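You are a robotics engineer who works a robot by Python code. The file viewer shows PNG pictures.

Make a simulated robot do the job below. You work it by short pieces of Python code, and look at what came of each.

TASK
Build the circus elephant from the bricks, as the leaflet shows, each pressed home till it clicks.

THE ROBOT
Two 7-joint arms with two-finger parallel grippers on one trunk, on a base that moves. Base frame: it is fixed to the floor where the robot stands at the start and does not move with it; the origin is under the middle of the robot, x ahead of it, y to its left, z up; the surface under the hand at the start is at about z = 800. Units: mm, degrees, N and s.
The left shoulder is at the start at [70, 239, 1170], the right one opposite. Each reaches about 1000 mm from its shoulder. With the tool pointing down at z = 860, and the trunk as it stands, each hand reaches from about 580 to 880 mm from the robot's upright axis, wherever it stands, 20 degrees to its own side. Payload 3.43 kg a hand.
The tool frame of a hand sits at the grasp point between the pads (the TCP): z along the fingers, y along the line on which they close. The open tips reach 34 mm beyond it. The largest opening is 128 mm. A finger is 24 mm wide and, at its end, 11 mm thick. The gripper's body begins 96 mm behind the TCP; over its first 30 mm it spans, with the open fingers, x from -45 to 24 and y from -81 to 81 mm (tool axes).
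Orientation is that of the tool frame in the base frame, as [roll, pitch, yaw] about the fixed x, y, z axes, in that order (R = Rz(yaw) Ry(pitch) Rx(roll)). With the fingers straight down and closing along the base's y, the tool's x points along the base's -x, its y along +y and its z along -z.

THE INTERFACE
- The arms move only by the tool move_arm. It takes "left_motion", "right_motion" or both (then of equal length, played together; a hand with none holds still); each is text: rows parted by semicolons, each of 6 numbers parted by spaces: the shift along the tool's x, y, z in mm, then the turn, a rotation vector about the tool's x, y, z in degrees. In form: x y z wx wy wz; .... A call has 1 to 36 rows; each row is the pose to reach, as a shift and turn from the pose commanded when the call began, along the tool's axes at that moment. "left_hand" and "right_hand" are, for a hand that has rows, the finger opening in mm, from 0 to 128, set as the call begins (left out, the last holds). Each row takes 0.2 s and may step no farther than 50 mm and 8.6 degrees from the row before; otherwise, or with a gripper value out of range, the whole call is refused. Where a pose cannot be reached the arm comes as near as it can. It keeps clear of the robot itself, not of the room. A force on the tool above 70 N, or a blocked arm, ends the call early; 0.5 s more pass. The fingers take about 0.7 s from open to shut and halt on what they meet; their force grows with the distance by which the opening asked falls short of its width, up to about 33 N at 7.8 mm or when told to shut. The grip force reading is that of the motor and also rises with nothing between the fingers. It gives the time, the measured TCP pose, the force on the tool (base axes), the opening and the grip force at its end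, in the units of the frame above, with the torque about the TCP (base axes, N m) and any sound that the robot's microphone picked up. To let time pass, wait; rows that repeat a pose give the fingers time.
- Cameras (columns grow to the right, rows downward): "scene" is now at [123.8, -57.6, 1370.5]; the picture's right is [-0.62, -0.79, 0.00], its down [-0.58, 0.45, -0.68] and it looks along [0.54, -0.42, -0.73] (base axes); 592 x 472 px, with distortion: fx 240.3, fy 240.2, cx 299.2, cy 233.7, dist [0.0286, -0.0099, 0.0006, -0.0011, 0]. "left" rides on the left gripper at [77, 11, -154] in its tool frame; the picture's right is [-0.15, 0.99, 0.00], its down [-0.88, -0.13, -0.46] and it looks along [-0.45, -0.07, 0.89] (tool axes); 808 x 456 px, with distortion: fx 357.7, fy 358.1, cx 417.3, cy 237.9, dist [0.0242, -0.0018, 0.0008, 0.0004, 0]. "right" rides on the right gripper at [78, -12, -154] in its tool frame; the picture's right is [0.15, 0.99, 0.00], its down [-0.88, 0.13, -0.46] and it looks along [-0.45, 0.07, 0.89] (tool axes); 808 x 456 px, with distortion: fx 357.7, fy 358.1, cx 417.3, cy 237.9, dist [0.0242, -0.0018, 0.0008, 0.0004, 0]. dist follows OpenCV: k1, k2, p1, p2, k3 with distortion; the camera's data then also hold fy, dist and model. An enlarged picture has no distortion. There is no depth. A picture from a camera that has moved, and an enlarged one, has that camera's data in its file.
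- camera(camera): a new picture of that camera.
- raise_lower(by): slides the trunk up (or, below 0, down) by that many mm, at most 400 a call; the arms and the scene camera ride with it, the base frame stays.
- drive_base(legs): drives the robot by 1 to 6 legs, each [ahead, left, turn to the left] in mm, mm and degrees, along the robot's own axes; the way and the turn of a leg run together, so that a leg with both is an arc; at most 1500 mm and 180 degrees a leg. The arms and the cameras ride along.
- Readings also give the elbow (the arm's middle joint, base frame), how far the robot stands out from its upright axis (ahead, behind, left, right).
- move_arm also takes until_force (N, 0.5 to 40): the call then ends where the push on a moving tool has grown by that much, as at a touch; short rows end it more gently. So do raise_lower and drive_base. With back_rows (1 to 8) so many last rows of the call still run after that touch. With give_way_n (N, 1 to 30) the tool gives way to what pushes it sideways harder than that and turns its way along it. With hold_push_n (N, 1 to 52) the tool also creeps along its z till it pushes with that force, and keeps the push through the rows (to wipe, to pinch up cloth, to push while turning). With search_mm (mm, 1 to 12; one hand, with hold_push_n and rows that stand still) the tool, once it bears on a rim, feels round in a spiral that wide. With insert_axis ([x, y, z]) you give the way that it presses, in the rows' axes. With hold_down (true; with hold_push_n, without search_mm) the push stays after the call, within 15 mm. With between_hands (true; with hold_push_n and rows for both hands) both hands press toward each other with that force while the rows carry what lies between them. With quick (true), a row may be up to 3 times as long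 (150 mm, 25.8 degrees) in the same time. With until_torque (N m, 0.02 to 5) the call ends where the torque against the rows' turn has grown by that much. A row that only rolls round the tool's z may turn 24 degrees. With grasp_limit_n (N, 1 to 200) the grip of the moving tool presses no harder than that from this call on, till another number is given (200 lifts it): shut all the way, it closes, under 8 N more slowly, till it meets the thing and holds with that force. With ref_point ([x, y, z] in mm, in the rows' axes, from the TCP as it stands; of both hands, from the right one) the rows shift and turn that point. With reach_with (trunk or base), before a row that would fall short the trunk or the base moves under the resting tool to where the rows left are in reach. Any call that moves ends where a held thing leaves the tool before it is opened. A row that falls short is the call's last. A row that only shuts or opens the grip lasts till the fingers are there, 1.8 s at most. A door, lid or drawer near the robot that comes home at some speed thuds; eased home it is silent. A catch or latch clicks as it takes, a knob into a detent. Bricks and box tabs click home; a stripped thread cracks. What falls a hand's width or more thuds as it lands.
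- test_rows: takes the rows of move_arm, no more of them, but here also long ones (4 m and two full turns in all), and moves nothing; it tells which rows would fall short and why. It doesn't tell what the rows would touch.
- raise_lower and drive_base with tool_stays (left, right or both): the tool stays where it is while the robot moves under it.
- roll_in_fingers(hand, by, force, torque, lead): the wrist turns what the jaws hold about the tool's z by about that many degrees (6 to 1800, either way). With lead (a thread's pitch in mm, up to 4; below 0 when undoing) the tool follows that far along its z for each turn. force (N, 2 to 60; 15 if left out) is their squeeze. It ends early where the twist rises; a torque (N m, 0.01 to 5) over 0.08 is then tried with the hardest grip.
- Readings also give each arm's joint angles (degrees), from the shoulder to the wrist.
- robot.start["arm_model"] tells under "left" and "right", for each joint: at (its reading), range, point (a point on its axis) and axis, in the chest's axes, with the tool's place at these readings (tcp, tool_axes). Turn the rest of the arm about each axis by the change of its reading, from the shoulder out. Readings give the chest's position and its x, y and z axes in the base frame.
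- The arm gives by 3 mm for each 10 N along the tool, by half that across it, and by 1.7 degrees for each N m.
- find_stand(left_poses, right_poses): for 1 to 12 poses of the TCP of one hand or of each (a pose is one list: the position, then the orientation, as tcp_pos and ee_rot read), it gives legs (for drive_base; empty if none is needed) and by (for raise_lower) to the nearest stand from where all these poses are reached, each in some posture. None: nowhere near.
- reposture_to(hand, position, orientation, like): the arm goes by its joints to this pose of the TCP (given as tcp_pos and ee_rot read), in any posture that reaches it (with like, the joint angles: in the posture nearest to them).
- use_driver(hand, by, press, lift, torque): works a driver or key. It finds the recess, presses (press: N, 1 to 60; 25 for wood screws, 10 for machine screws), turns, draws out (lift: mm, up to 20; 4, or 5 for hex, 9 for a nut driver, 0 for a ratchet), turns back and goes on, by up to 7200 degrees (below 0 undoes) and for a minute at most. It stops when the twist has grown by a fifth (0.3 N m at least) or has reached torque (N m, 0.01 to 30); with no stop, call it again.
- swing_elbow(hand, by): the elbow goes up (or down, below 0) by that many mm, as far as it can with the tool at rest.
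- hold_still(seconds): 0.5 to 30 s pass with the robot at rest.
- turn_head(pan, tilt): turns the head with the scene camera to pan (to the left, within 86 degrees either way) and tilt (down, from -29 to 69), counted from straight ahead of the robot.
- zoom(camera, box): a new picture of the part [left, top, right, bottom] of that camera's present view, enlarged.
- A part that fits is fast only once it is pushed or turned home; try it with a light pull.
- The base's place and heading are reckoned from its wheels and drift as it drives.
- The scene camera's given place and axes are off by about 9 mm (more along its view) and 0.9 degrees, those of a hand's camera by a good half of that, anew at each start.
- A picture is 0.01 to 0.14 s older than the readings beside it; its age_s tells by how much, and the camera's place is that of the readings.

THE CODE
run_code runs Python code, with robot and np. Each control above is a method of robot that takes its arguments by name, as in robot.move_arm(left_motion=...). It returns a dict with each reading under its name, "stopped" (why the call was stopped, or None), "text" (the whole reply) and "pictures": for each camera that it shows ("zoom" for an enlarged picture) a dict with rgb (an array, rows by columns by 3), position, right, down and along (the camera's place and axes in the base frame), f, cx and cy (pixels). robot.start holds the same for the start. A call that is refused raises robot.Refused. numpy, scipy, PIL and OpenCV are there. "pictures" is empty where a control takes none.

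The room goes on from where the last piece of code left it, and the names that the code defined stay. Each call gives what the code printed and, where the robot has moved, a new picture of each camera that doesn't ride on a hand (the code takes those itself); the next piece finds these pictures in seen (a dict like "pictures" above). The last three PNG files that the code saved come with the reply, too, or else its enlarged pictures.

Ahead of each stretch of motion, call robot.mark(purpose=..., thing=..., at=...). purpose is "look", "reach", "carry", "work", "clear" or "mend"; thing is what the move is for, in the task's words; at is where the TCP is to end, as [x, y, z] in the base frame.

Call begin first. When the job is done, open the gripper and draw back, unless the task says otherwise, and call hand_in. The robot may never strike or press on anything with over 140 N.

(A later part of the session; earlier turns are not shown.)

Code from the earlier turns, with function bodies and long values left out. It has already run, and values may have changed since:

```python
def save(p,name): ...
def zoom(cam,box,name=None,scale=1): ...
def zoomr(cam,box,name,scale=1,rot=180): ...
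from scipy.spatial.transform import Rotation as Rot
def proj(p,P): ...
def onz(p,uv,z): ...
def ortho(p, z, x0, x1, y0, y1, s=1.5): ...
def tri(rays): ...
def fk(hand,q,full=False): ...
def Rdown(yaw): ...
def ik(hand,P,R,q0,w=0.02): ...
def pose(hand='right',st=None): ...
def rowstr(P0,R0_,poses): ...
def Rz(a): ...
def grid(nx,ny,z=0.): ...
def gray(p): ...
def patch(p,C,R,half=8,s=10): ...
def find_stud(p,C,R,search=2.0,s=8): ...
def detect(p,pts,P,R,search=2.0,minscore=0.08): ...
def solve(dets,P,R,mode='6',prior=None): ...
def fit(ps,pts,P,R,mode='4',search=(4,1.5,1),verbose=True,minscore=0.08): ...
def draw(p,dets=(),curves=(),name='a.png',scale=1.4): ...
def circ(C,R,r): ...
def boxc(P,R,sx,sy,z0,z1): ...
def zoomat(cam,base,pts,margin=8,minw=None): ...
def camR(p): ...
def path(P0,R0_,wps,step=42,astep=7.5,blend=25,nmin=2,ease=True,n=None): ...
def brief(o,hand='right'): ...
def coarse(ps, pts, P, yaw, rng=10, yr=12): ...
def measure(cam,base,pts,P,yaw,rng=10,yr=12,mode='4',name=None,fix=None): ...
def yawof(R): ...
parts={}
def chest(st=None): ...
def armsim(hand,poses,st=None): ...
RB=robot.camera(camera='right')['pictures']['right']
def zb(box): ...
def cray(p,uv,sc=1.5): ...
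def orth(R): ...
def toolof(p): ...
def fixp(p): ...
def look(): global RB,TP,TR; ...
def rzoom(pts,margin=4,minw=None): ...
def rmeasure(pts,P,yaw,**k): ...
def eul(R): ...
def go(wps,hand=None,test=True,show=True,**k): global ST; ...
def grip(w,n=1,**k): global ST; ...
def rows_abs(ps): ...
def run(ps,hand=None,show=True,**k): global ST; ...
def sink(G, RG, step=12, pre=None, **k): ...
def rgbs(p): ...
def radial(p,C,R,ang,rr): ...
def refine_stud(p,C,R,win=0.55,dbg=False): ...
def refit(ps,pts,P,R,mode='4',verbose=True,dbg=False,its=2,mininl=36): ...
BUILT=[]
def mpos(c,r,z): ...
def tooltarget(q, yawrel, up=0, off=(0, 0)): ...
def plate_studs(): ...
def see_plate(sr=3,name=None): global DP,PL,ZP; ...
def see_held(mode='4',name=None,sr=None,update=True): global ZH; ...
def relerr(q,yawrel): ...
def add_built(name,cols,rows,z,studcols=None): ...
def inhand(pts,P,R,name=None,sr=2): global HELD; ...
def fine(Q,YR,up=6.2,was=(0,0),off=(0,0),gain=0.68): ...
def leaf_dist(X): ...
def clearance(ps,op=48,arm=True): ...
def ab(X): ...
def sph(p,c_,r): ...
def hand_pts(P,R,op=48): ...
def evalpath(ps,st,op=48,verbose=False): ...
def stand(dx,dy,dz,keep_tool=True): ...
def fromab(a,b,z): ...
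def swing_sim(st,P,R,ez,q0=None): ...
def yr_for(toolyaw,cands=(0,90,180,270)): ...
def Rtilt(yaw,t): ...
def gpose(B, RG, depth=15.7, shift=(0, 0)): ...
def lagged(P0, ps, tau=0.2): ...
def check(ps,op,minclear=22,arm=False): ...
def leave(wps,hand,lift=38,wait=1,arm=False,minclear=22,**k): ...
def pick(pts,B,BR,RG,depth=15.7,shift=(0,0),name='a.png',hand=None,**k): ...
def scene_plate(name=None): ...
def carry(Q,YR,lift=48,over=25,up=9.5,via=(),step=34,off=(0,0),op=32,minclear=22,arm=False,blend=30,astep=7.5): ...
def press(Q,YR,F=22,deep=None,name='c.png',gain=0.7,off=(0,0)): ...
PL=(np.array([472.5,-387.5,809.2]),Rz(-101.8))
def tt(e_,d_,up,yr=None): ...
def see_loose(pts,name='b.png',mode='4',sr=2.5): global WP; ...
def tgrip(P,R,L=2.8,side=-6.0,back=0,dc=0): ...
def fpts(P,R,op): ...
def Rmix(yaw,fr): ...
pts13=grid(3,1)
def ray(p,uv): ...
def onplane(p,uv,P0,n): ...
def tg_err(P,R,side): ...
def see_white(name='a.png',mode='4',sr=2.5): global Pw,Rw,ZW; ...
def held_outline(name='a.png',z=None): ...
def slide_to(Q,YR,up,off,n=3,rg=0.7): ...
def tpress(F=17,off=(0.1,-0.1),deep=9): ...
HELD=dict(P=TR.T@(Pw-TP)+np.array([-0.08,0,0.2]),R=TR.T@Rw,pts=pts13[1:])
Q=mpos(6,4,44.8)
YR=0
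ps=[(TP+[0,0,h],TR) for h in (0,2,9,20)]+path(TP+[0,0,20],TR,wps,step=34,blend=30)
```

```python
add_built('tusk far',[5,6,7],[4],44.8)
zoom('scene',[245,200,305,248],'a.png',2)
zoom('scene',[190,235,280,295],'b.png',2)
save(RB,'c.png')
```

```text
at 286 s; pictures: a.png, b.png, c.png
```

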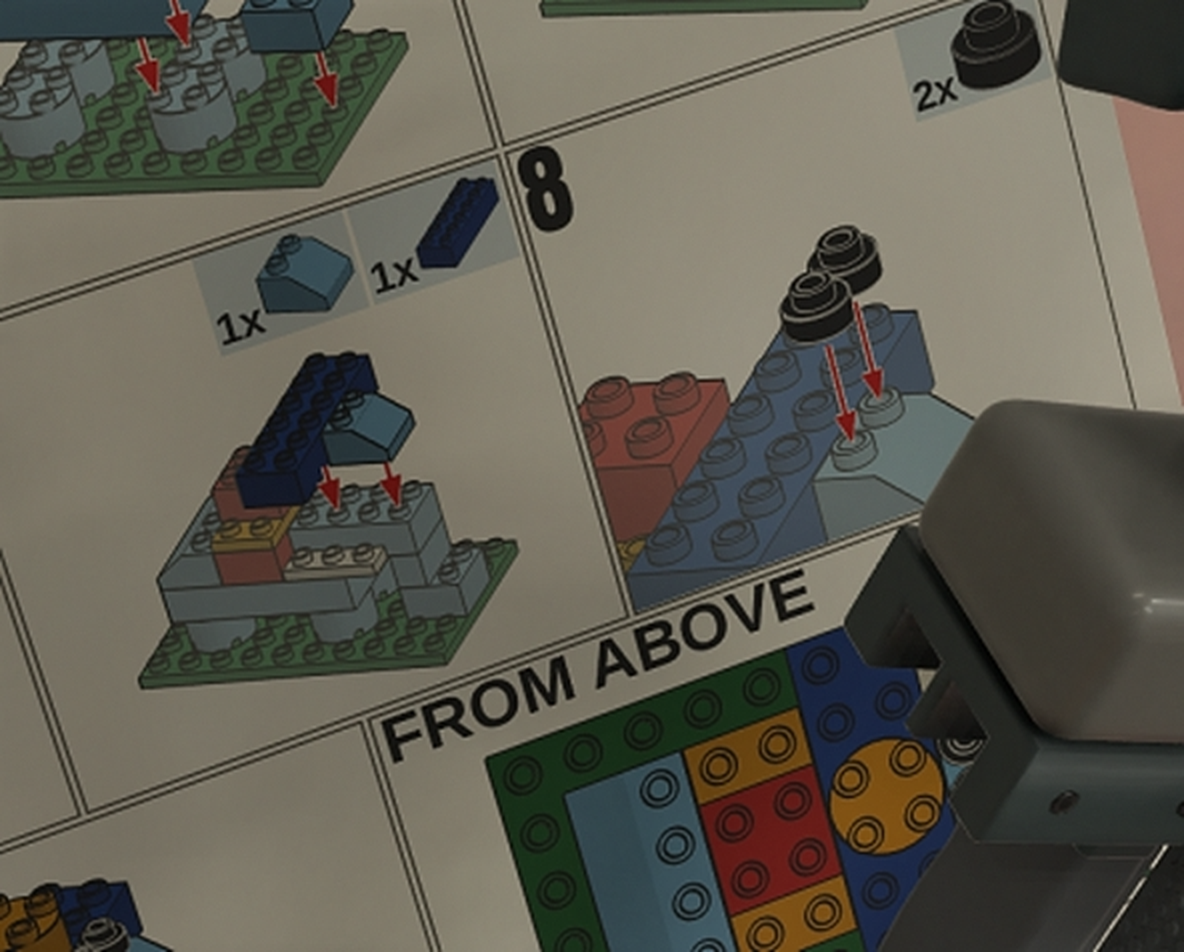

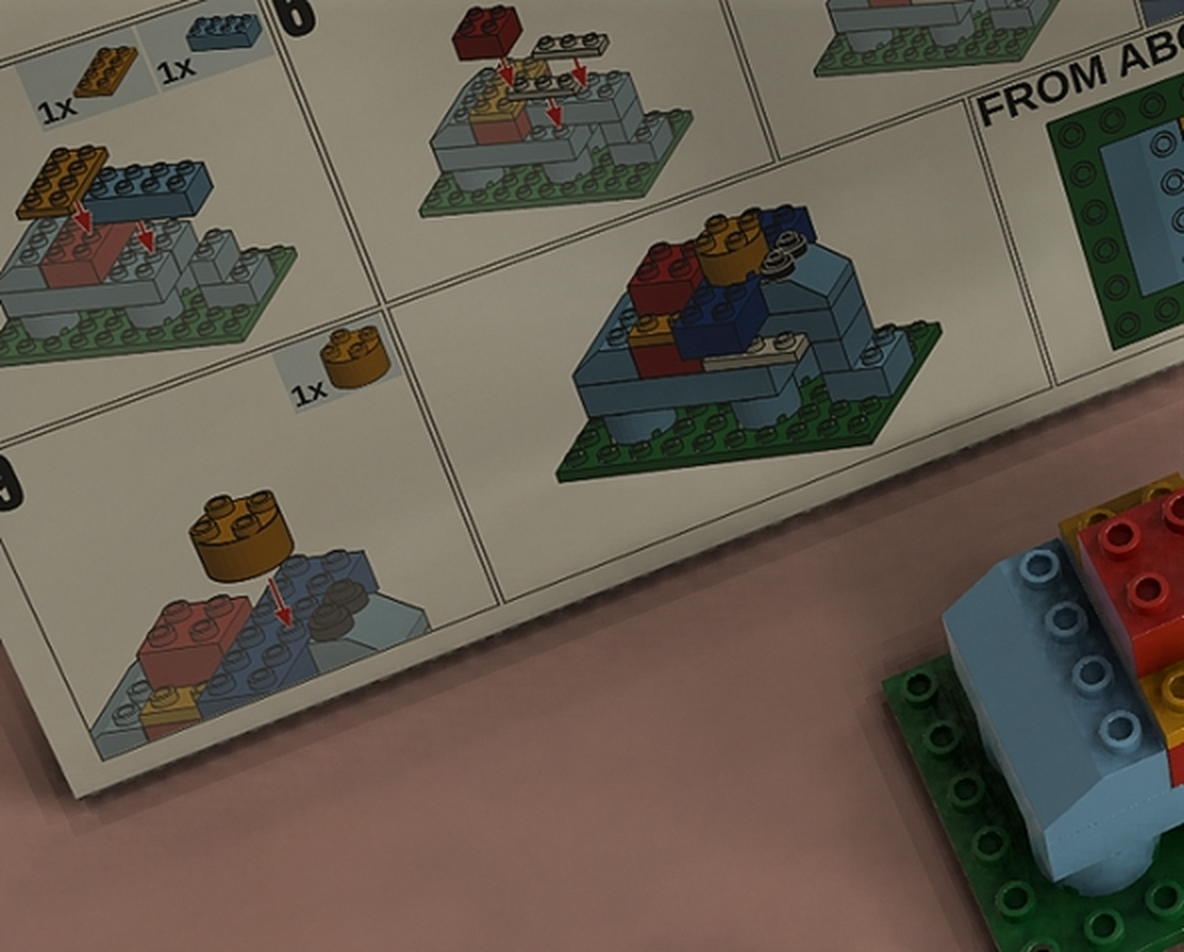

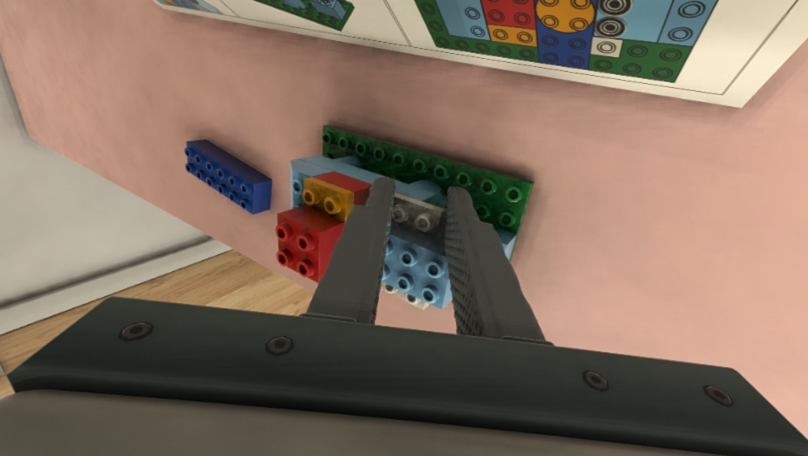

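```python
B,Yb=parts['dark']; pts26=grid(6,2)
RG=Rdown(Yb+90); G=gpose(B,RG,depth=15.5); print(G,eul(RG))
tv=TR[:,2]
ps1=[(TP-tv*0.3,TR.copy())]*2+[(TP-tv*h,TR) for h in (4,14,30,48,60)]
check(ps1,38,22,arm=True)
robot.mark(purpose='clear',thing='white 1x3 plate (far tusk)',at=[float(round(x)) for x in ps1[-1][0]])
o=run(ps1,hand=38)
Rmid=Rot.from_rotvec(Rot.from_matrix(RG@TR.T).as_rotvec()*0.3).as_matrix()@TR
ps=path(TP,TR,[(TP+[0,25,52],Rmid),(G+[0,-110,140],RG),(G+[0,0,75],RG),(G+[0,0,34],RG)],step=38,blend=35)
check(ps,110,22,arm=True)
for P,R in ps:
    l=(fpts(P,R,110)-PL[0])@PL[1]; print(np.round(l[np.argmin(l[:,2])]),np.round(l[:,0].min()),np.round(l[:,0].max()))
```

```text
[ 494.85506468 -187.61455666  840.54288929] [180.    0.  -20.2]
rows 7 leaflet clearance 77 forearm 159 wall 336
t 287.8 pos [491.2, -468.3, 924.7] rot [-150.0, 0.1, -11.7] F [0.4, -0.8, 0.6] T [0.03, 0.03, 0.02] open 38.3 grip 0.1 q [87, 74, -120, 117, -82, 38, 42] stopped None
  >> right joints allow a turn about the tool's z of: [130.0, -210.0]
  >> heard: pop
  >> stops so far: 1
   cam-tool [ 491.68 -465.5   926.56] [-149.93    0.17  -11.77] err [-0.03  0.26 -0.71] [-0.74  0.61 -0.02]
rows 11 leaflet clearance 101 forearm 201 wall 337
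[114.  37.  74.] -5.0 120.0
[ 97.  31. 106.] -28.0 102.0
[ 67.  23. 117.] -63.0 70.0
[ 35.  15. 123.] -97.0 37.0
[  3.   7. 129.] -131.0 4.0
[-34. -25. 125.] -164.0 -30.0
[-66. -31. 108.] -196.0 -62.0
[-97. -37.  89.] -227.0 -93.0
[-125.  -42.   67.] -255.0 -121.0
[-131.  -44.   41.] -262.0 -127.0
[-131.  -43.   28.] -262.0 -127.0
at 288 s; pictures: scene
```

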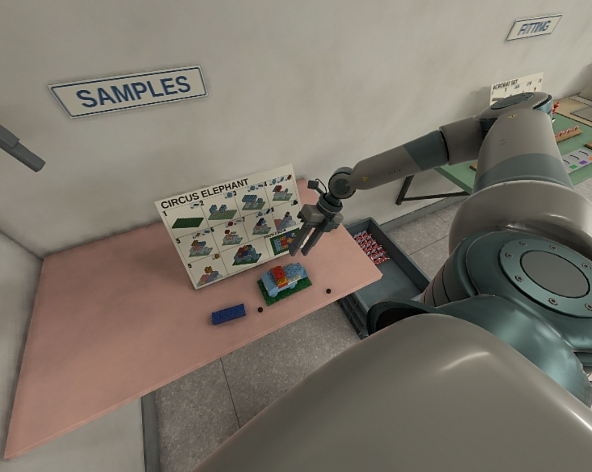

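```python
save(RB,'a.png')
z=rzoom(PL[0]+np.array([mpos(4,5,30),mpos(9,5,30),mpos(4,1,60),mpos(9,1,60)])@PL[1].T,10); draw(z,[],name='b.png')
zoom('scene',[252,252,320,308],'c.png',2)
```

```text
at 288 s; pictures: a.png, b.png, c.png
```

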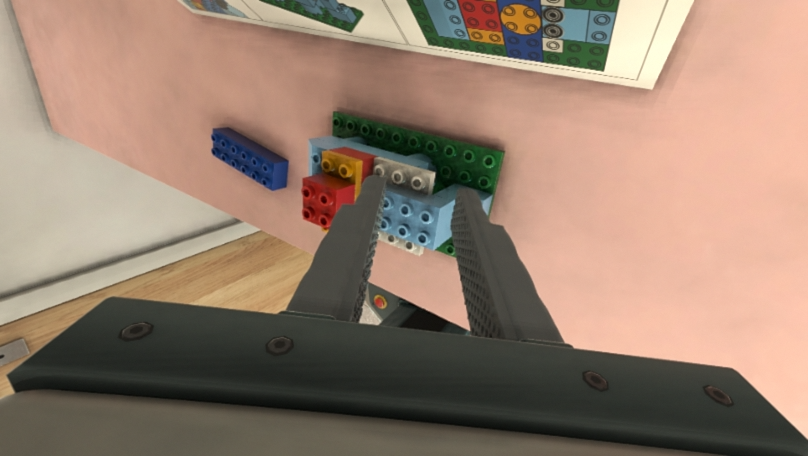

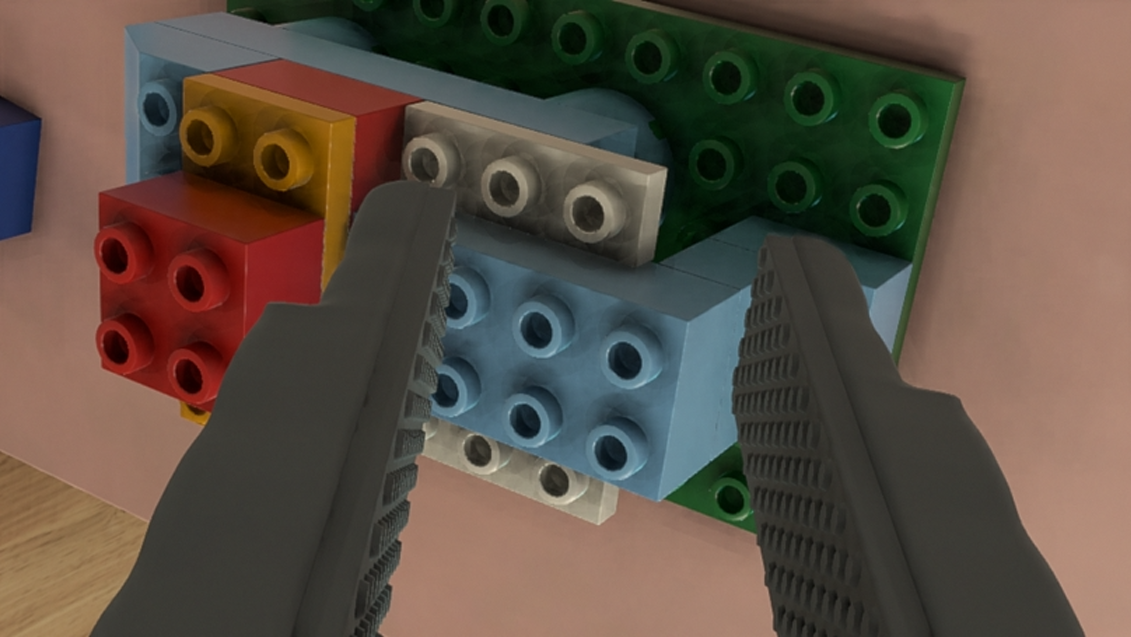

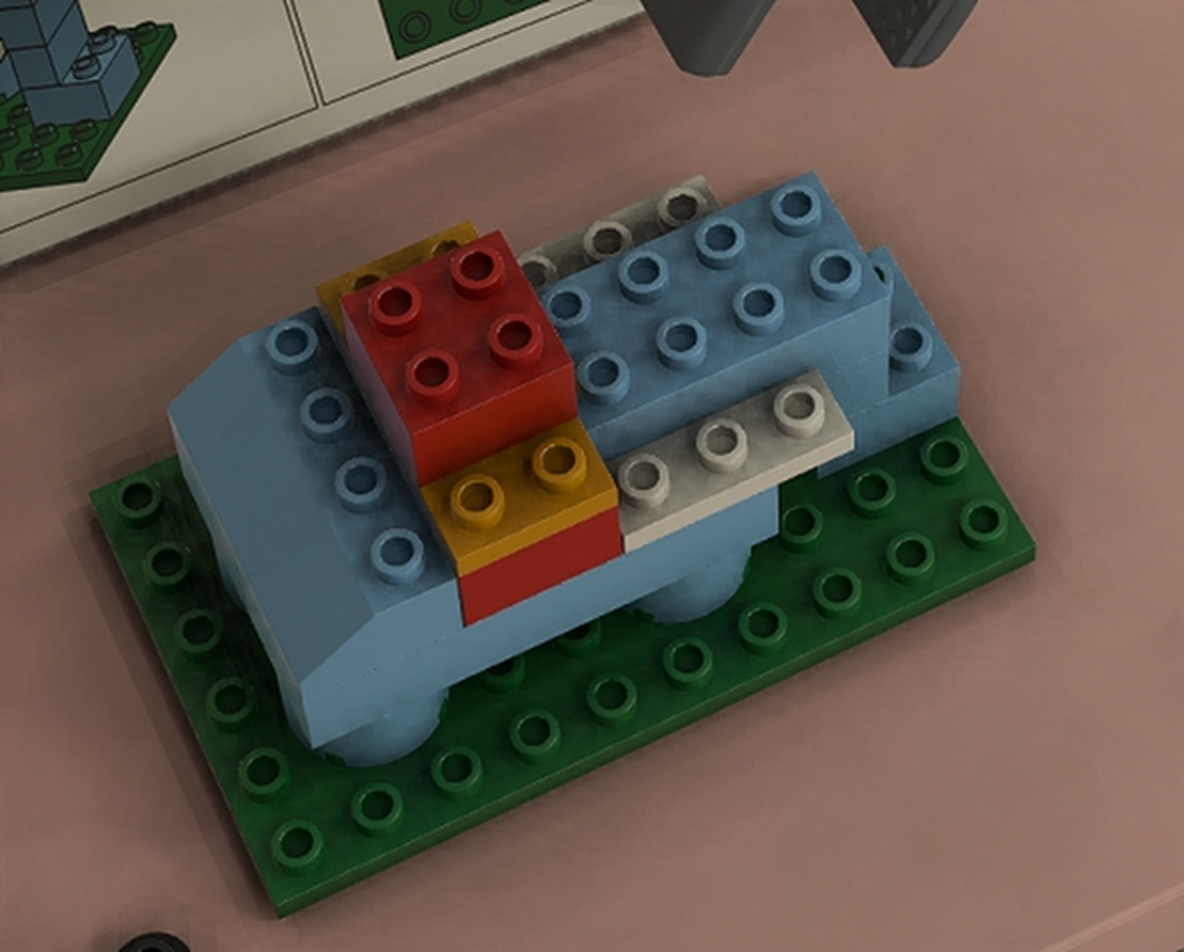

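```python
far=BUILT.pop()
BUILT.append(dict(far,studs=[]))
see_plate(sr=4,name='a.png')
Q=mpos(6,4,44.8); WL=(Q.copy(),np.eye(3))
q,r=see_loose(pts13,name='b.png')
z=rzoom(PL[0]+(Q+pts13)@PL[1].T,22)
for s in pts13:
    W=PL[0]+PL[1]@(Q+s); d=refine_stud(z,W,PL[1])
    Wm=ray(z,d['uv']); 
    # height if u,v were exact (least squares along the ray)
    A=np.c_[Wm,-PL[1][:,2]]; t=np.linalg.lstsq(A,W-z['position'],rcond=None); print('stud',s[0],'dz',round(t[0][1],2),'resid',np.round(np.sqrt(t[1]),2),d['inl'])
# residuals of all other studs
for x in DP:
    W=PL[0]+PL[1]@x['q']; A=np.c_[ray(ZP,x['uv']),-PL[1][:,2]]; t=np.linalg.lstsq(A,W-ZP['position'],rcond=None); print(np.round(x['q']),round(t[0][1],2),end='; ')
draw(z,[],name='c.png')
```

```text
refit n=28 rms=0.16px [ 479.19 -380.18  812.15] [-2.2000e-01  5.0000e-02 -1.0061e+02]
loose n=3 vs seat [-0.88 -0.31 -1.1 ] [-0.   -0.    0.22]
stud -16.0 dz 0.15 resid [0.08] 62
stud 0.0 dz 0.24 resid [0.19] 81
stud 16.0 dz 0.27 resid [0.29] 82
[-72.  40.   0.] -0.01; [-56.  40.   0.] -0.05; [-40.  40.   0.] 0.02; [-24.  40.   0.] 0.0; [-8. 40.  0.] -0.02; [ 8. 40.  0.] 0.04; [24. 40.  0.] -0.01; [40. 40.  0.] 0.03; [ 56. -40.   0.] -0.09; [56. 24.  0.] -0.01; [56. 40.  0.] 0.07; [72. 24.  0.] 0.04; [72. 40.  0.] 0.16; [-40.  24.  58.] -0.06; [-24.  24.  64.] 0.0; [-8. 24. 64.] 0.07; [24. -8. 58.] -0.06; [24.  8. 58.] -0.03; [40. -8. 58.] -0.04; [40.  8. 58.] -0.01; [56. -8. 58.] 0.0; [56.  8. 58.] 0.02; [-24.  -8.  83.] 0.0; [-24.   8.  83.] 0.06; [-8. -8. 83.] 0.04; [-8.  8. 83.] 0.11; [ 24. -24.  45.] -0.17; [ 40. -24.  45.] -0.12;
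at 288 s; pictures: a.png, b.png, c.png
```

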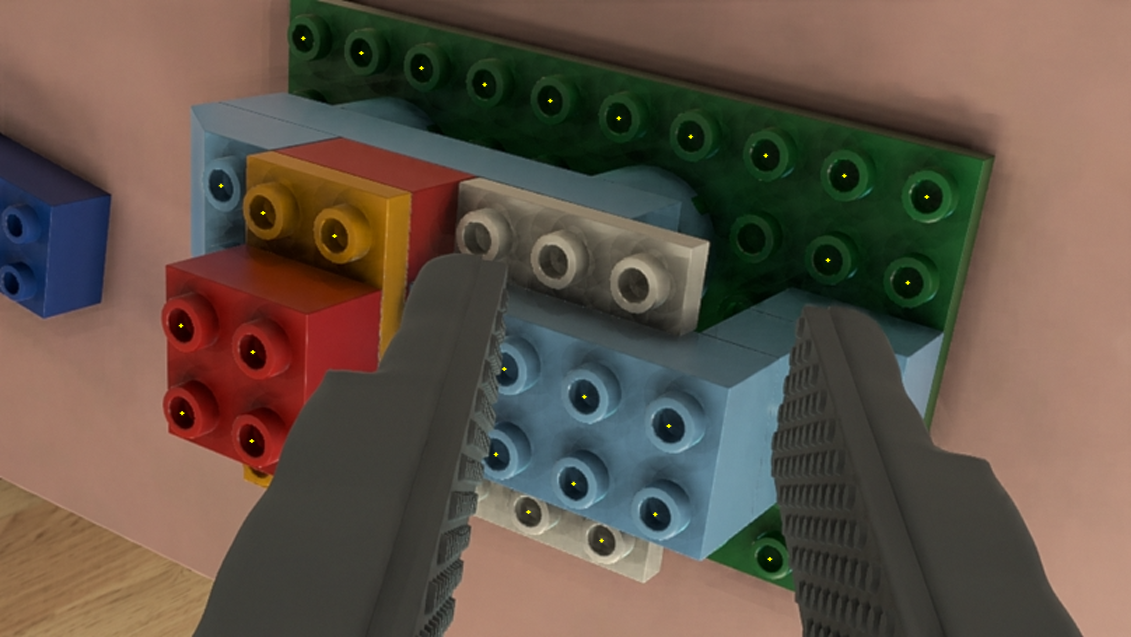

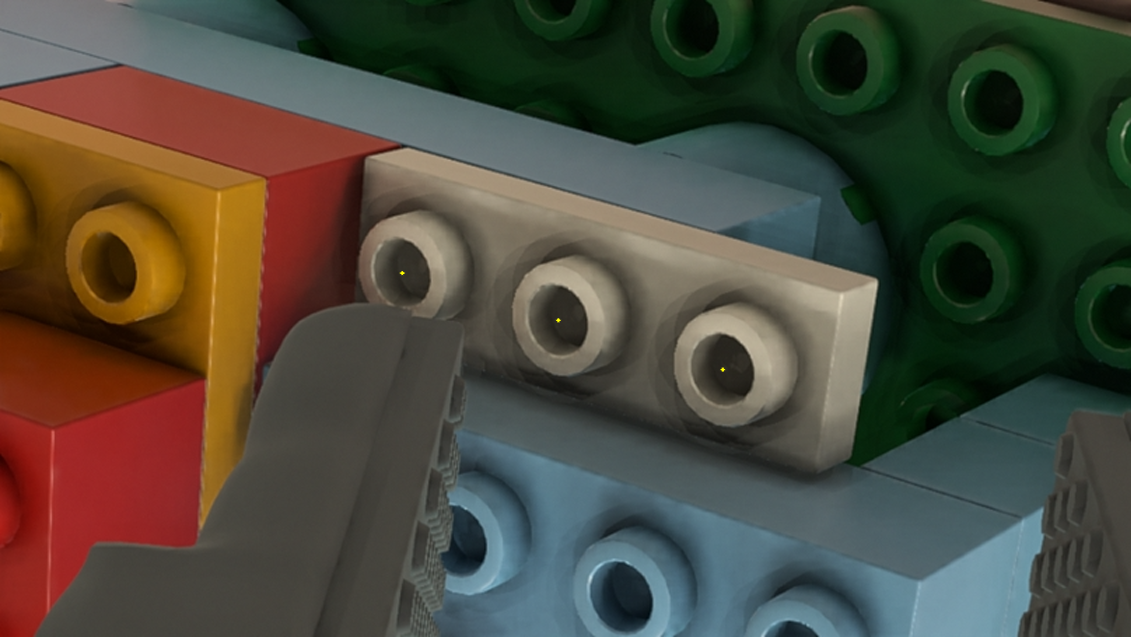

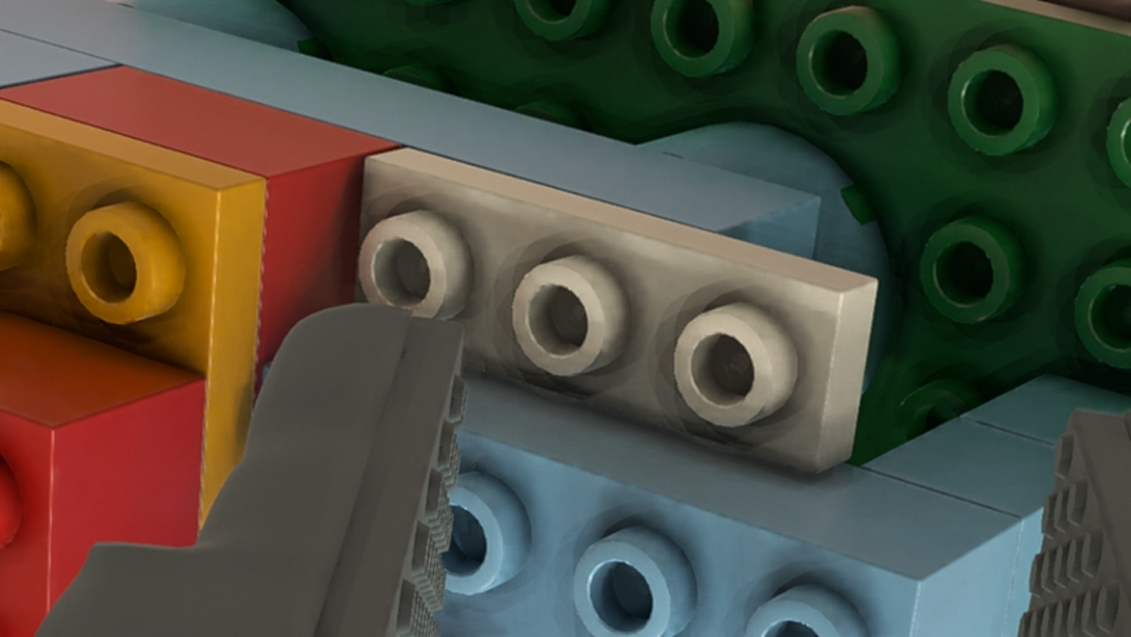

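```python
def tip_pose(q,yaw_rel=90):
    R=PL[1]@Rz(yaw_rel)@np.diag([1,-1,-1.]); return PL[0]+PL[1]@np.array(q,float)-R[:,2]*34,R
Gt,Rt=tip_pose([17.5,30,44.8]); print(Gt,eul(Rt))
robot.mark(purpose='mend',thing='far tusk: press home again after a pop',at=[float(round(x)) for x in Gt])
ps=path(TP,TR,[tip_pose([26,36,88]),tip_pose([20,34,44.8+16])],step=25,blend=15)
check(ps,10,22,arm=True)
for P,R in ps:
    l=(fpts(P,R,10)-PL[0])@PL[1]; print(np.round(l.min(0)),np.round(l.max(0)))
o=run(ps,hand=2)
see_plate(sr=4,name='a.png'); print('tip',PL[1].T@(TP+TR[:,2]*34-PL[0]))
```

```text
[ 505.73381924 -403.02761247  890.8197026 ] [-179.95    0.22  -10.61]
rows 7 leaflet clearance 93 forearm 185 wall 327
[45. 17. 78.] [ 80.  41. 105.]
[36. 18. 80.] [ 71.  43. 104.]
[28. 20. 82.] [ 62.  44. 103.]
[19. 22. 84.] [ 53.  46. 102.]
[10. 23. 82.] [43. 47. 97.]
[ 6. 23. 68.] [38. 47. 82.]
[ 4. 22. 61.] [36. 46. 75.]
t 289.8 pos [509.3, -408.4, 905.2] rot [-180.0, 0.0, -10.9] F [0.4, -0.9, 0.2] T [0.0, 0.0, 0.01] open 0.0 grip 23.8 q [93, 49, -125, 120, -107, 60, 86] stopped None
  >> right joints allow a turn about the tool's z of: [90.0, -260.0]
  >> stops so far: 1
   cam-tool [ 511.49 -406.19  904.64] [ 1.7999e+02  3.0000e-02 -1.0900e+01] err [ 2.23  0.06 -2.17] [-0.09 -0.18 -0.29]
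refit n=24 rms=0.17px [ 480.61 -381.08  809.4 ] [  -0.15   -0.11 -100.72]
tip [19.05178521 34.83505488 61.28794181]
at 290 s; pictures: scene, a.png
```

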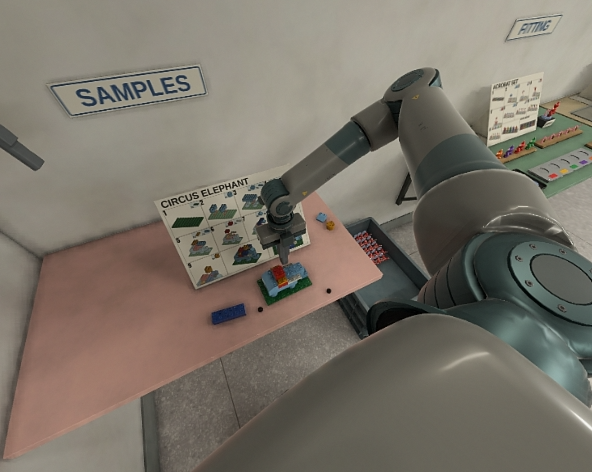

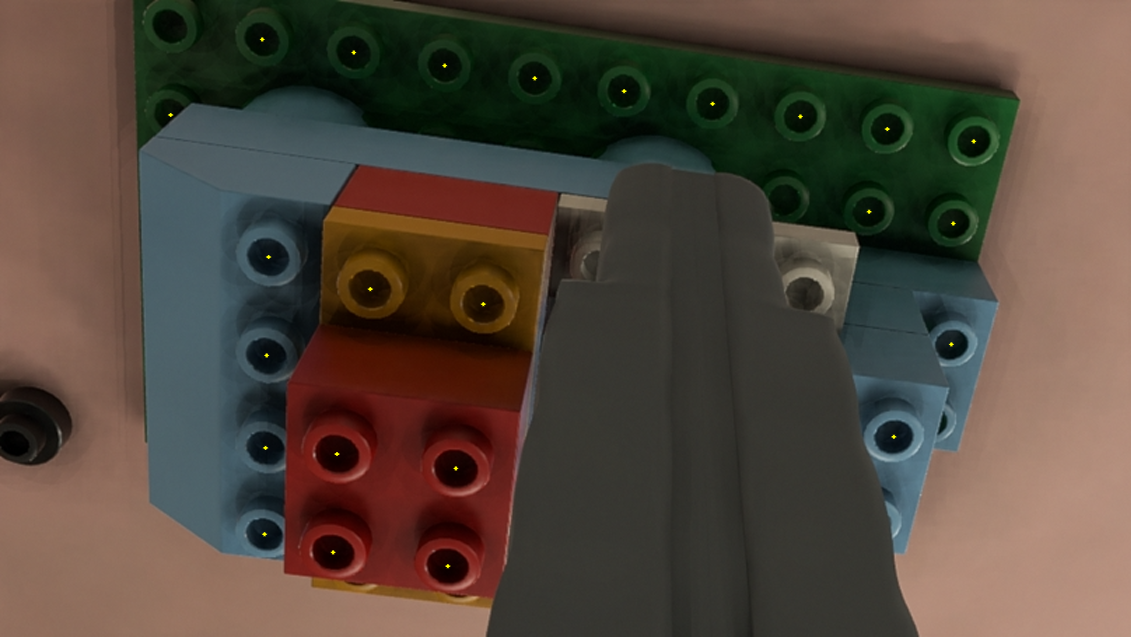

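```python
prof=[]
for uv in [(612,185),(604,280),(562,282),(530,400),(768,200),(786,306),(830,318),(865,420)]:
    W=onplane(ZP,np.array(uv)/1.4,TP+TR@[12,0,0],TR[:,0]); t_=TR.T@(W-TP); prof.append((round(t_[1],1),round(34-t_[2],1)))
print(prof)
Rm=TR.copy()
def tp_(q): return PL[0]+PL[1]@np.array(q,float)-Rm[:,2]*34,Rm
low=[p for p in prof if p[0]<0 and p[1]<22]
assert 17.5+min(p[0] for p in low)>1.5
ps=[tp_([18,32,57]),tp_([17.5,30.7,52]),tp_([17.5,30.5,48])]+[tp_([17.5,30.5,z_]) for z_ in np.arange(45.5,35,-2)]
o=run(ps,until_force=17)
see_plate(sr=3,name='a.png'); print('tip',PL[1].T@(TP+TR[:,2]*34-PL[0]))
```

```text
[(np.float64(-11.1), np.float64(10.5)), (np.float64(-10.7), np.float64(42.5)), (np.float64(-15.3), np.float64(44.6)), (np.float64(-16.2), np.float64(72.7)), (np.float64(9.8), np.float64(7.7)), (np.float64(9.7), np.float64(42.8)), (np.float64(14.5), np.float64(44.5)), (np.float64(15.6), np.float64(67.9))]
t 292.3 pos [507.1, -405.2, 889.9] rot [-180.0, 0.1, -10.8] F [-0.5, 0.5, -0.3] T [-0.04, 0.02, -0.03] open 0.0 grip 24.3 q [87, 50, -121, 119, -110, 62, 86] stopped stopped in row 9 (right hand): the force on the tool changed by as much as was asked; the commanded pose now lies on the row's line, as far along as the tool got
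  >> right joints allow a turn about the tool's z of: [90.0, -260.0]
  >> heard: click
  >> stops so far: 1
  >> stopped in row 9 (right hand): the force on the tool changed by as much as was asked; the commanded pose now lies on the row's line, as far along as the tool got
   cam-tool [ 508.52 -403.46  887.62] [ 1.7997e+02  1.0000e-02 -1.0830e+01] err [1.07 0.44 8.76] [-0.02 -0.01  0.07]
refit n=25 rms=0.17px [ 481.31 -380.38  808.01] [-2.0000e-02 -1.0000e-01 -1.0063e+02]
tip [17.75717185 30.97536866 45.59288004]
at 292 s; pictures: scene, a.png
```

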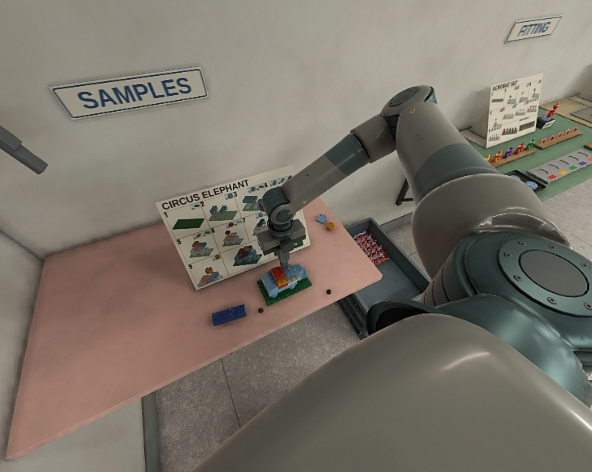

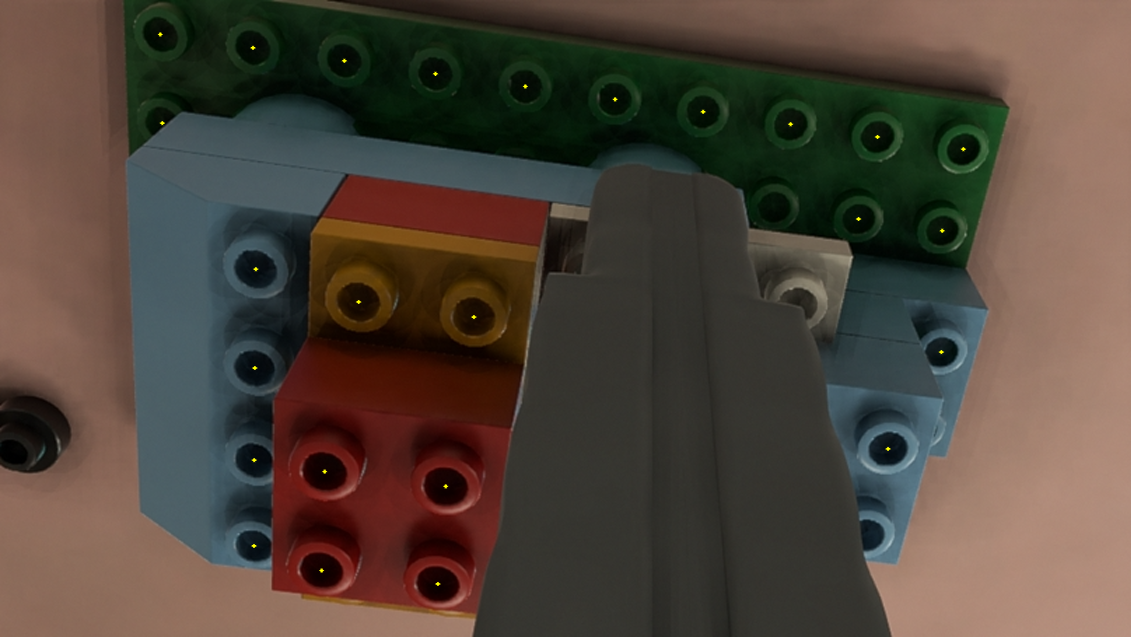

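```python
BUILT[-1]=far
robot.mark(purpose='clear',thing='far tusk',at=[float(round(x)) for x in TP+[0,0,66]])
o=run([(TP+PL[1]@[0.5*k,0.8*k,h],TR) for k,h in ((0.3,5),(1,18),(2,38),(2,56),(2,64))])
robot.mark(purpose='reach',thing='dark blue 2x6 brick (ears)',at=[float(round(x)) for x in G])
ps=path(TP,TR,[(TP+[0,40,10],TR),(G+[0,-75,122],RG),(G+[0,0,75],RG),(G+[0,0,36],RG)],step=38,blend=35)
check(ps,110,22,arm=True)
bad=False
for P,R in ps:
    l=(fpts(P,R,110)-PL[0])@PL[1]; m=(l[:,0]>-75)&(l[:,0]<80)
    if m.any(): print(np.round(l[m,2].min()),end=' '); bad|=l[m,2].min()<100
assert not bad
o=run(ps,hand=110)
B,BR,d,z=rmeasure(pts26,B,Yb,rng=8,yr=8,name='a.png'); B,BR,d=refit(z,pts26,B,BR,'4'); save(RB,'b.png')
```

```text
t 294.1 pos [506.6, -409.1, 951.8] rot [-179.9, 0.0, -10.9] F [-0.4, 0.1, -0.3] T [-0.01, -0.01, -0.01] open 0.0 grip 23.9 q [94, 52, -120, 124, -103, 67, 84] stopped None
  >> right joints allow a turn about the tool's z of: [90.0, -260.0]
  >> stops so far: 1
   cam-tool [ 506.97 -404.07  952.15] [-1.7995e+02  4.0000e-02 -1.0810e+01] err [-2.98  0.56  0.53] [0.08 0.02 0.02]
rows 9 leaflet clearance 121 forearm 217 wall 336
115.0 120.0 120.0 120.0 111.0 t 297.0 pos [493.8, -191.3, 876.9] rot [-179.9, -0.1, -20.3] F [-0.1, 0.1, -0.1] T [0.0, -0.05, -0.03] open 109.6 grip 0.2 q [82, 21, -116, 114, -110, 67, 119] stopped None
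  >> right joints allow a turn about the tool's z of: [60.0, -300.0]
  >> stops so far: 1
   cam-tool [ 494.72 -189.69  875.34] [-1.7992e+02 -3.0000e-02 -2.0370e+01] err [-0.13 -2.07 -1.2 ] [ 0.06 -0.06 -0.17]
fit n=12 rms=0.05px rad=2.92 [ 495.02 -188.59  820.79] [   0.      0.   -110.24]
refit n=12 rms=0.08px [ 495.02 -188.58  820.76] [   0.      0.   -110.24]
at 297 s; pictures: scene, a.png, b.png
```

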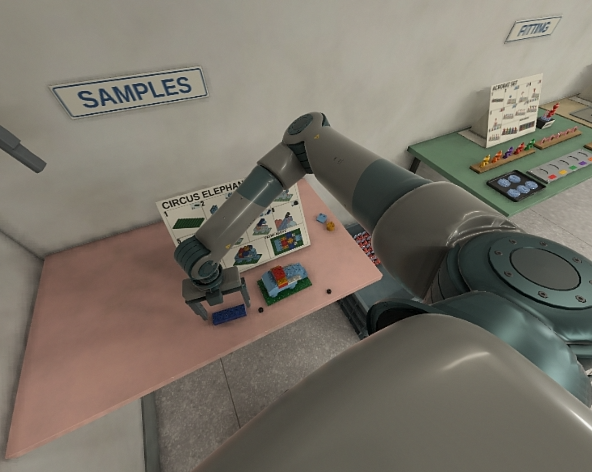

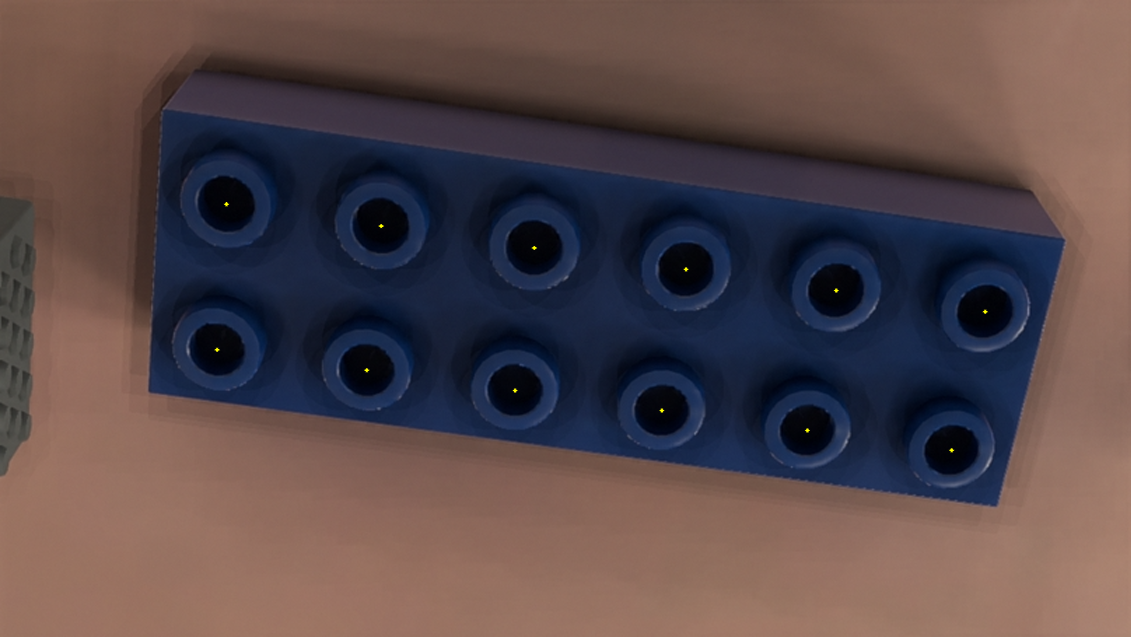

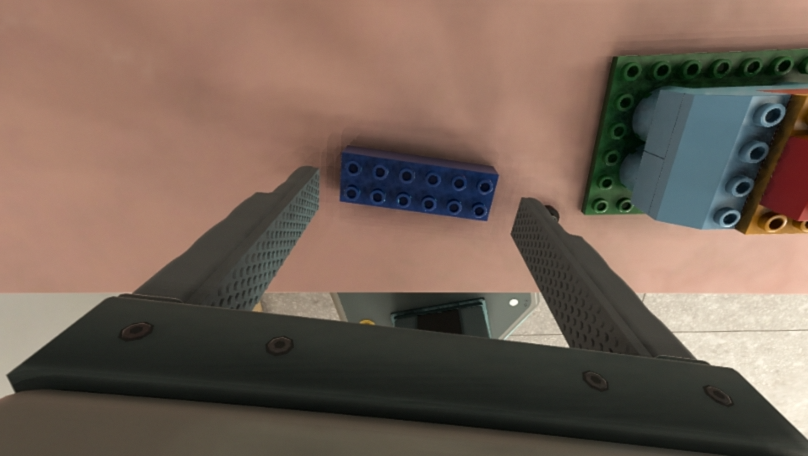

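```python
RG=Rdown(eul(BR)[2]+90)
pick(pts26,B,BR,RG,depth=15.0,name='a.png')
Q=mpos(5.5,2.5,76.8)
YR=yr_for(79,(90,-90)); print(YR, eul(tooltarget(Q,YR)[1]), tooltarget(Q,YR)[0])
```

```text
t 298.5 pos [495.8, -190.7, 840.7] rot [-179.9, -0.1, -20.3] F [-0.4, 0.3, 0.6] T [-0.01, -0.02, 0.0] open 109.6 grip 0.0 q [79, 20, -118, 110, -113, 65, 118] stopped None
  >> right joints allow a turn about the tool's z of: [60.0, -300.0]
  >> stops so far: 1
   cam-tool [ 496.44 -188.96  840.12] [-1.7999e+02  2.0000e-02 -2.0400e+01] err [ 1.42 -0.38  0.36] [ 0.02  0.01 -0.16]
t 299.9 pos [494.1, -191.1, 840.2] rot [-179.8, 0.1, -20.1] F [0.0, 0.1, -0.4] T [0.01, -0.01, 0.0] open 94.4 grip 32.9 q [79, 20, -118, 110, -112, 65, 117] stopped None
  >> right joints allow a turn about the tool's z of: [60.0, -300.0]
  >> stops so far: 1
held n=12 [-1.66 -0.37 18.02] [-1.7997e+02 -6.0000e-02  9.0090e+01]
90 [1.7997e+02 1.3000e-01 7.9460e+01] [ 479.07315281 -394.37281326  902.8530461 ]
at 300 s; pictures: scene, a.png
```

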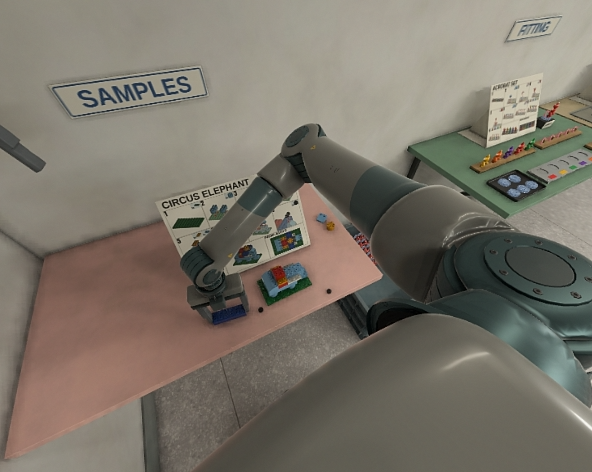

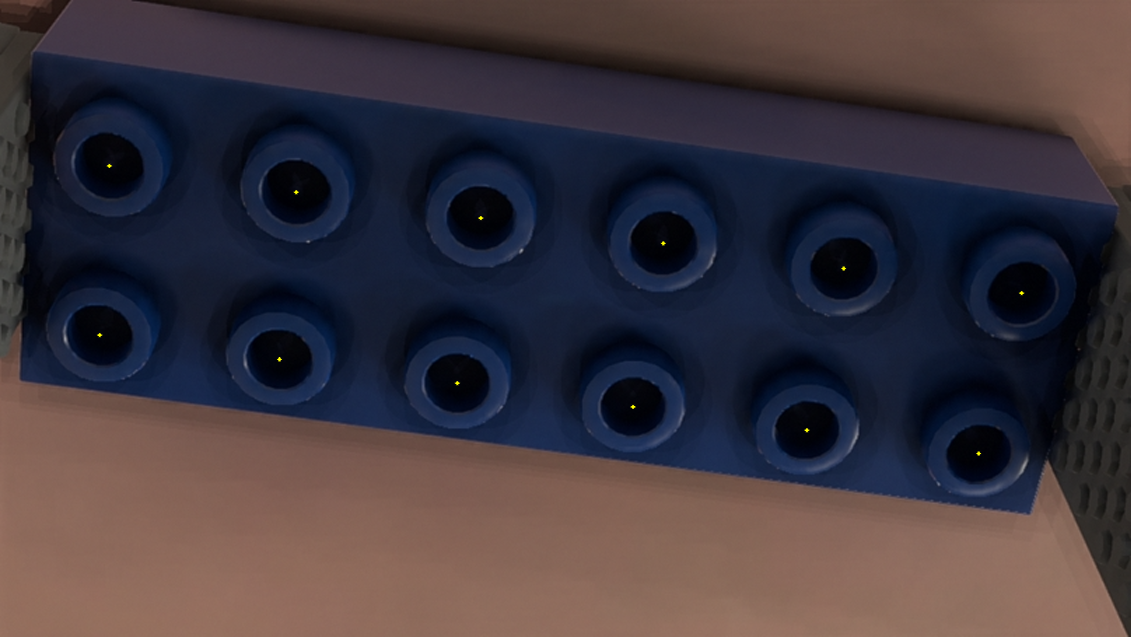

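```python
def boxes():
    out=[]
    for b_ in BUILT:
        c=np.array(b_['cells']); out.append((np.array([(c[:,0].min()-5)*16,(c[:,1].min()-3)*16,-10]),np.array([(c[:,0].max()-4)*16,(c[:,1].max()-2)*16,b_['z']]),b_['name']))
    return out
def model_dist(W):
    l=(np.atleast_2d(W)-PL[0])@PL[1]; best=(1e9,'')
    for lo,hi,n in boxes():
        d=np.linalg.norm(np.maximum(np.maximum(lo-l,l-hi),0),axis=1).min()
        if d<best[0]: best=(round(d,1),n)
    return best
def held_pts(P,R,hx,hy,h=23.7,c=(0,0)):
    q=np.array([[x+c[0],y+c[1],-h] for x in np.linspace(-hx,hx,9) for y in np.linspace(-hy,hy,5)])
    return P+R@HELD['P']+q@(R@HELD['R']).T
def dense(ps,n=4):
    out=[]; P0,R0_=TP,TR
    for P,R in ps:
        w=Rot.from_matrix(R@R0_.T).as_rotvec()
        for t in np.arange(1,n+1)/n: out.append((P0+(P-P0)*t,Rot.from_rotvec(w*t).as_matrix()@R0_))
        P0,R0_=P,R
    return out
def simlag(ps,tau=0.25,n=4):
    out=[]; P,R=TP.copy(),TR.copy(); a=1-np.exp(-0.2/n/tau)
    for Pa,Ra in dense(ps+[ps[-1]]*3,n):
        P=P+(Pa-P)*a; R=Rot.from_rotvec(Rot.from_matrix(Ra@R.T).as_rotvec()*a).as_matrix()@R; out.append((P,R))
    return out
Pt_,Rt_=tooltarget(Q,YR,up=10,off=(6,0))
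def Ry_(f): return Rot.from_rotvec(Rot.from_matrix(Rt_@TR.T).as_rotvec()*f).as_matrix()@TR
wps=[(TP+[0,-4,75],Ry_(0.15)),(TP+[-4,-60,122],Ry_(0.5)),tooltarget(Q,YR,up=58,off=(10,0)),tooltarget(Q,YR,up=40,off=(10,0)),(Pt_,Rt_)]
ps=[(TP+[0,0,h],TR) for h in (6,20)]+path(TP+[0,0,20],TR,wps,step=24,blend=22)
check(ps,95,22,arm=True)
print([model_dist(held_pts(P,R,48,16))[0] for P,R in ps])
print([model_dist(held_pts(P,R,48,16))[0] for P,R in simlag(ps)[::2]])
```

```text
rows 19 leaflet clearance 84 forearm 202 wall 380
[np.float64(77.3), np.float64(77.3), np.float64(76.8), np.float64(76.0), np.float64(68.0), np.float64(59.8), np.float64(53.6), np.float64(52.0), np.float64(53.0), np.float64(47.7), np.float64(34.4), np.float64(29.0), np.float64(28.1), np.float64(28.0), np.float64(28.0), np.float64(26.1), np.float64(10.7), np.float64(7.1), np.float64(5.5)]
[np.float64(77.3), np.float64(77.3), np.float64(77.3), np.float64(77.3), np.float64(77.3), np.float64(77.2), np.float64(77.0), np.float64(76.7), np.float64(76.3), np.float64(75.2), np.float64(72.2), np.float64(68.1), np.float64(63.8), np.float64(59.9), np.float64(56.4), np.float64(53.7), np.float64(51.9), np.float64(50.7), np.float64(50.2), np.float64(50.0), np.float64(50.0), np.float64(47.9), np.float64(41.8), np.float64(35.9), np.float64(31.1), np.float64(28.6), np.float64(27.8), np.float64(27.7), np.float64(27.8), np.float64(27.9), np.float64(27.8), np.float64(27.4), np.float64(26.0), np.float64(21.6), np.float64(15.5), np.float64(8.5), np.float64(2.7), np.float64(3.7), np.float64(4.4), np.float64(5.0), np.float64(5.3), np.float64(5.5), np.float64(5.7), np.float64(5.8)]
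at 300 s; pictures: scene
```

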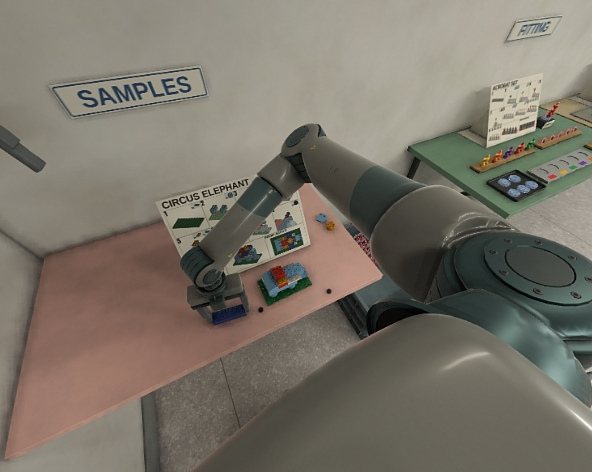

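```python
wps=[(TP+[0,-4,75],Ry_(0.15)),(TP+[-4,-60,118],Ry_(0.5)),tooltarget(Q,YR,up=54,off=(-10,0)),tooltarget(Q,YR,up=42,off=(4,0))]
ps=[(TP+[0,0,h],TR) for h in (6,20)]+path(TP+[0,0,20],TR,wps,step=28,blend=22)
check(ps,95,22,arm=True)
print(min(model_dist(held_pts(P,R,48,16))[0] for P,R in simlag(ps)))
robot.mark(purpose='carry',thing='dark blue 2x6 brick (ears)',at=[float(round(x)) for x in tooltarget(Q,YR)[0]])
o=run(ps)
see_plate(sr=5,name='a.png'); see_held(name='b.png'); relerr(Q,YR)
```

```text
rows 18 leaflet clearance 100 forearm 202 wall 380
12.7
t 303.9 pos [475.4, -398.7, 945.7] rot [-180.0, 0.3, 79.3] F [-0.3, 0.2, -0.5] T [0.01, -0.04, -0.01] open 94.4 grip 32.2 q [95, 51, -124, 128, -108, 65, 1] stopped None
  >> right joints allow a turn about the tool's z of: [170.0, -170.0]
  >> stops so far: 1
   cam-tool [ 474.79 -397.36  946.3 ] [179.86   0.35  79.48] err [-3.58  0.88  1.44] [-0.23 -0.06  0.02]
refit n=28 rms=0.23px [ 478.32 -382.25  809.84] [-6.0000e-02 -3.6000e-01 -1.0051e+02]
held n=12 in tool [-1.66 -0.4  18.08] moved [-0.   -0.03  0.06] [ 0.   -0.    0.03]
brick vs seat [ 2.01 -1.2  41.47] deg [ 0.14  0.05 -0.13]
at 304 s; pictures: scene, a.png, b.png
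```

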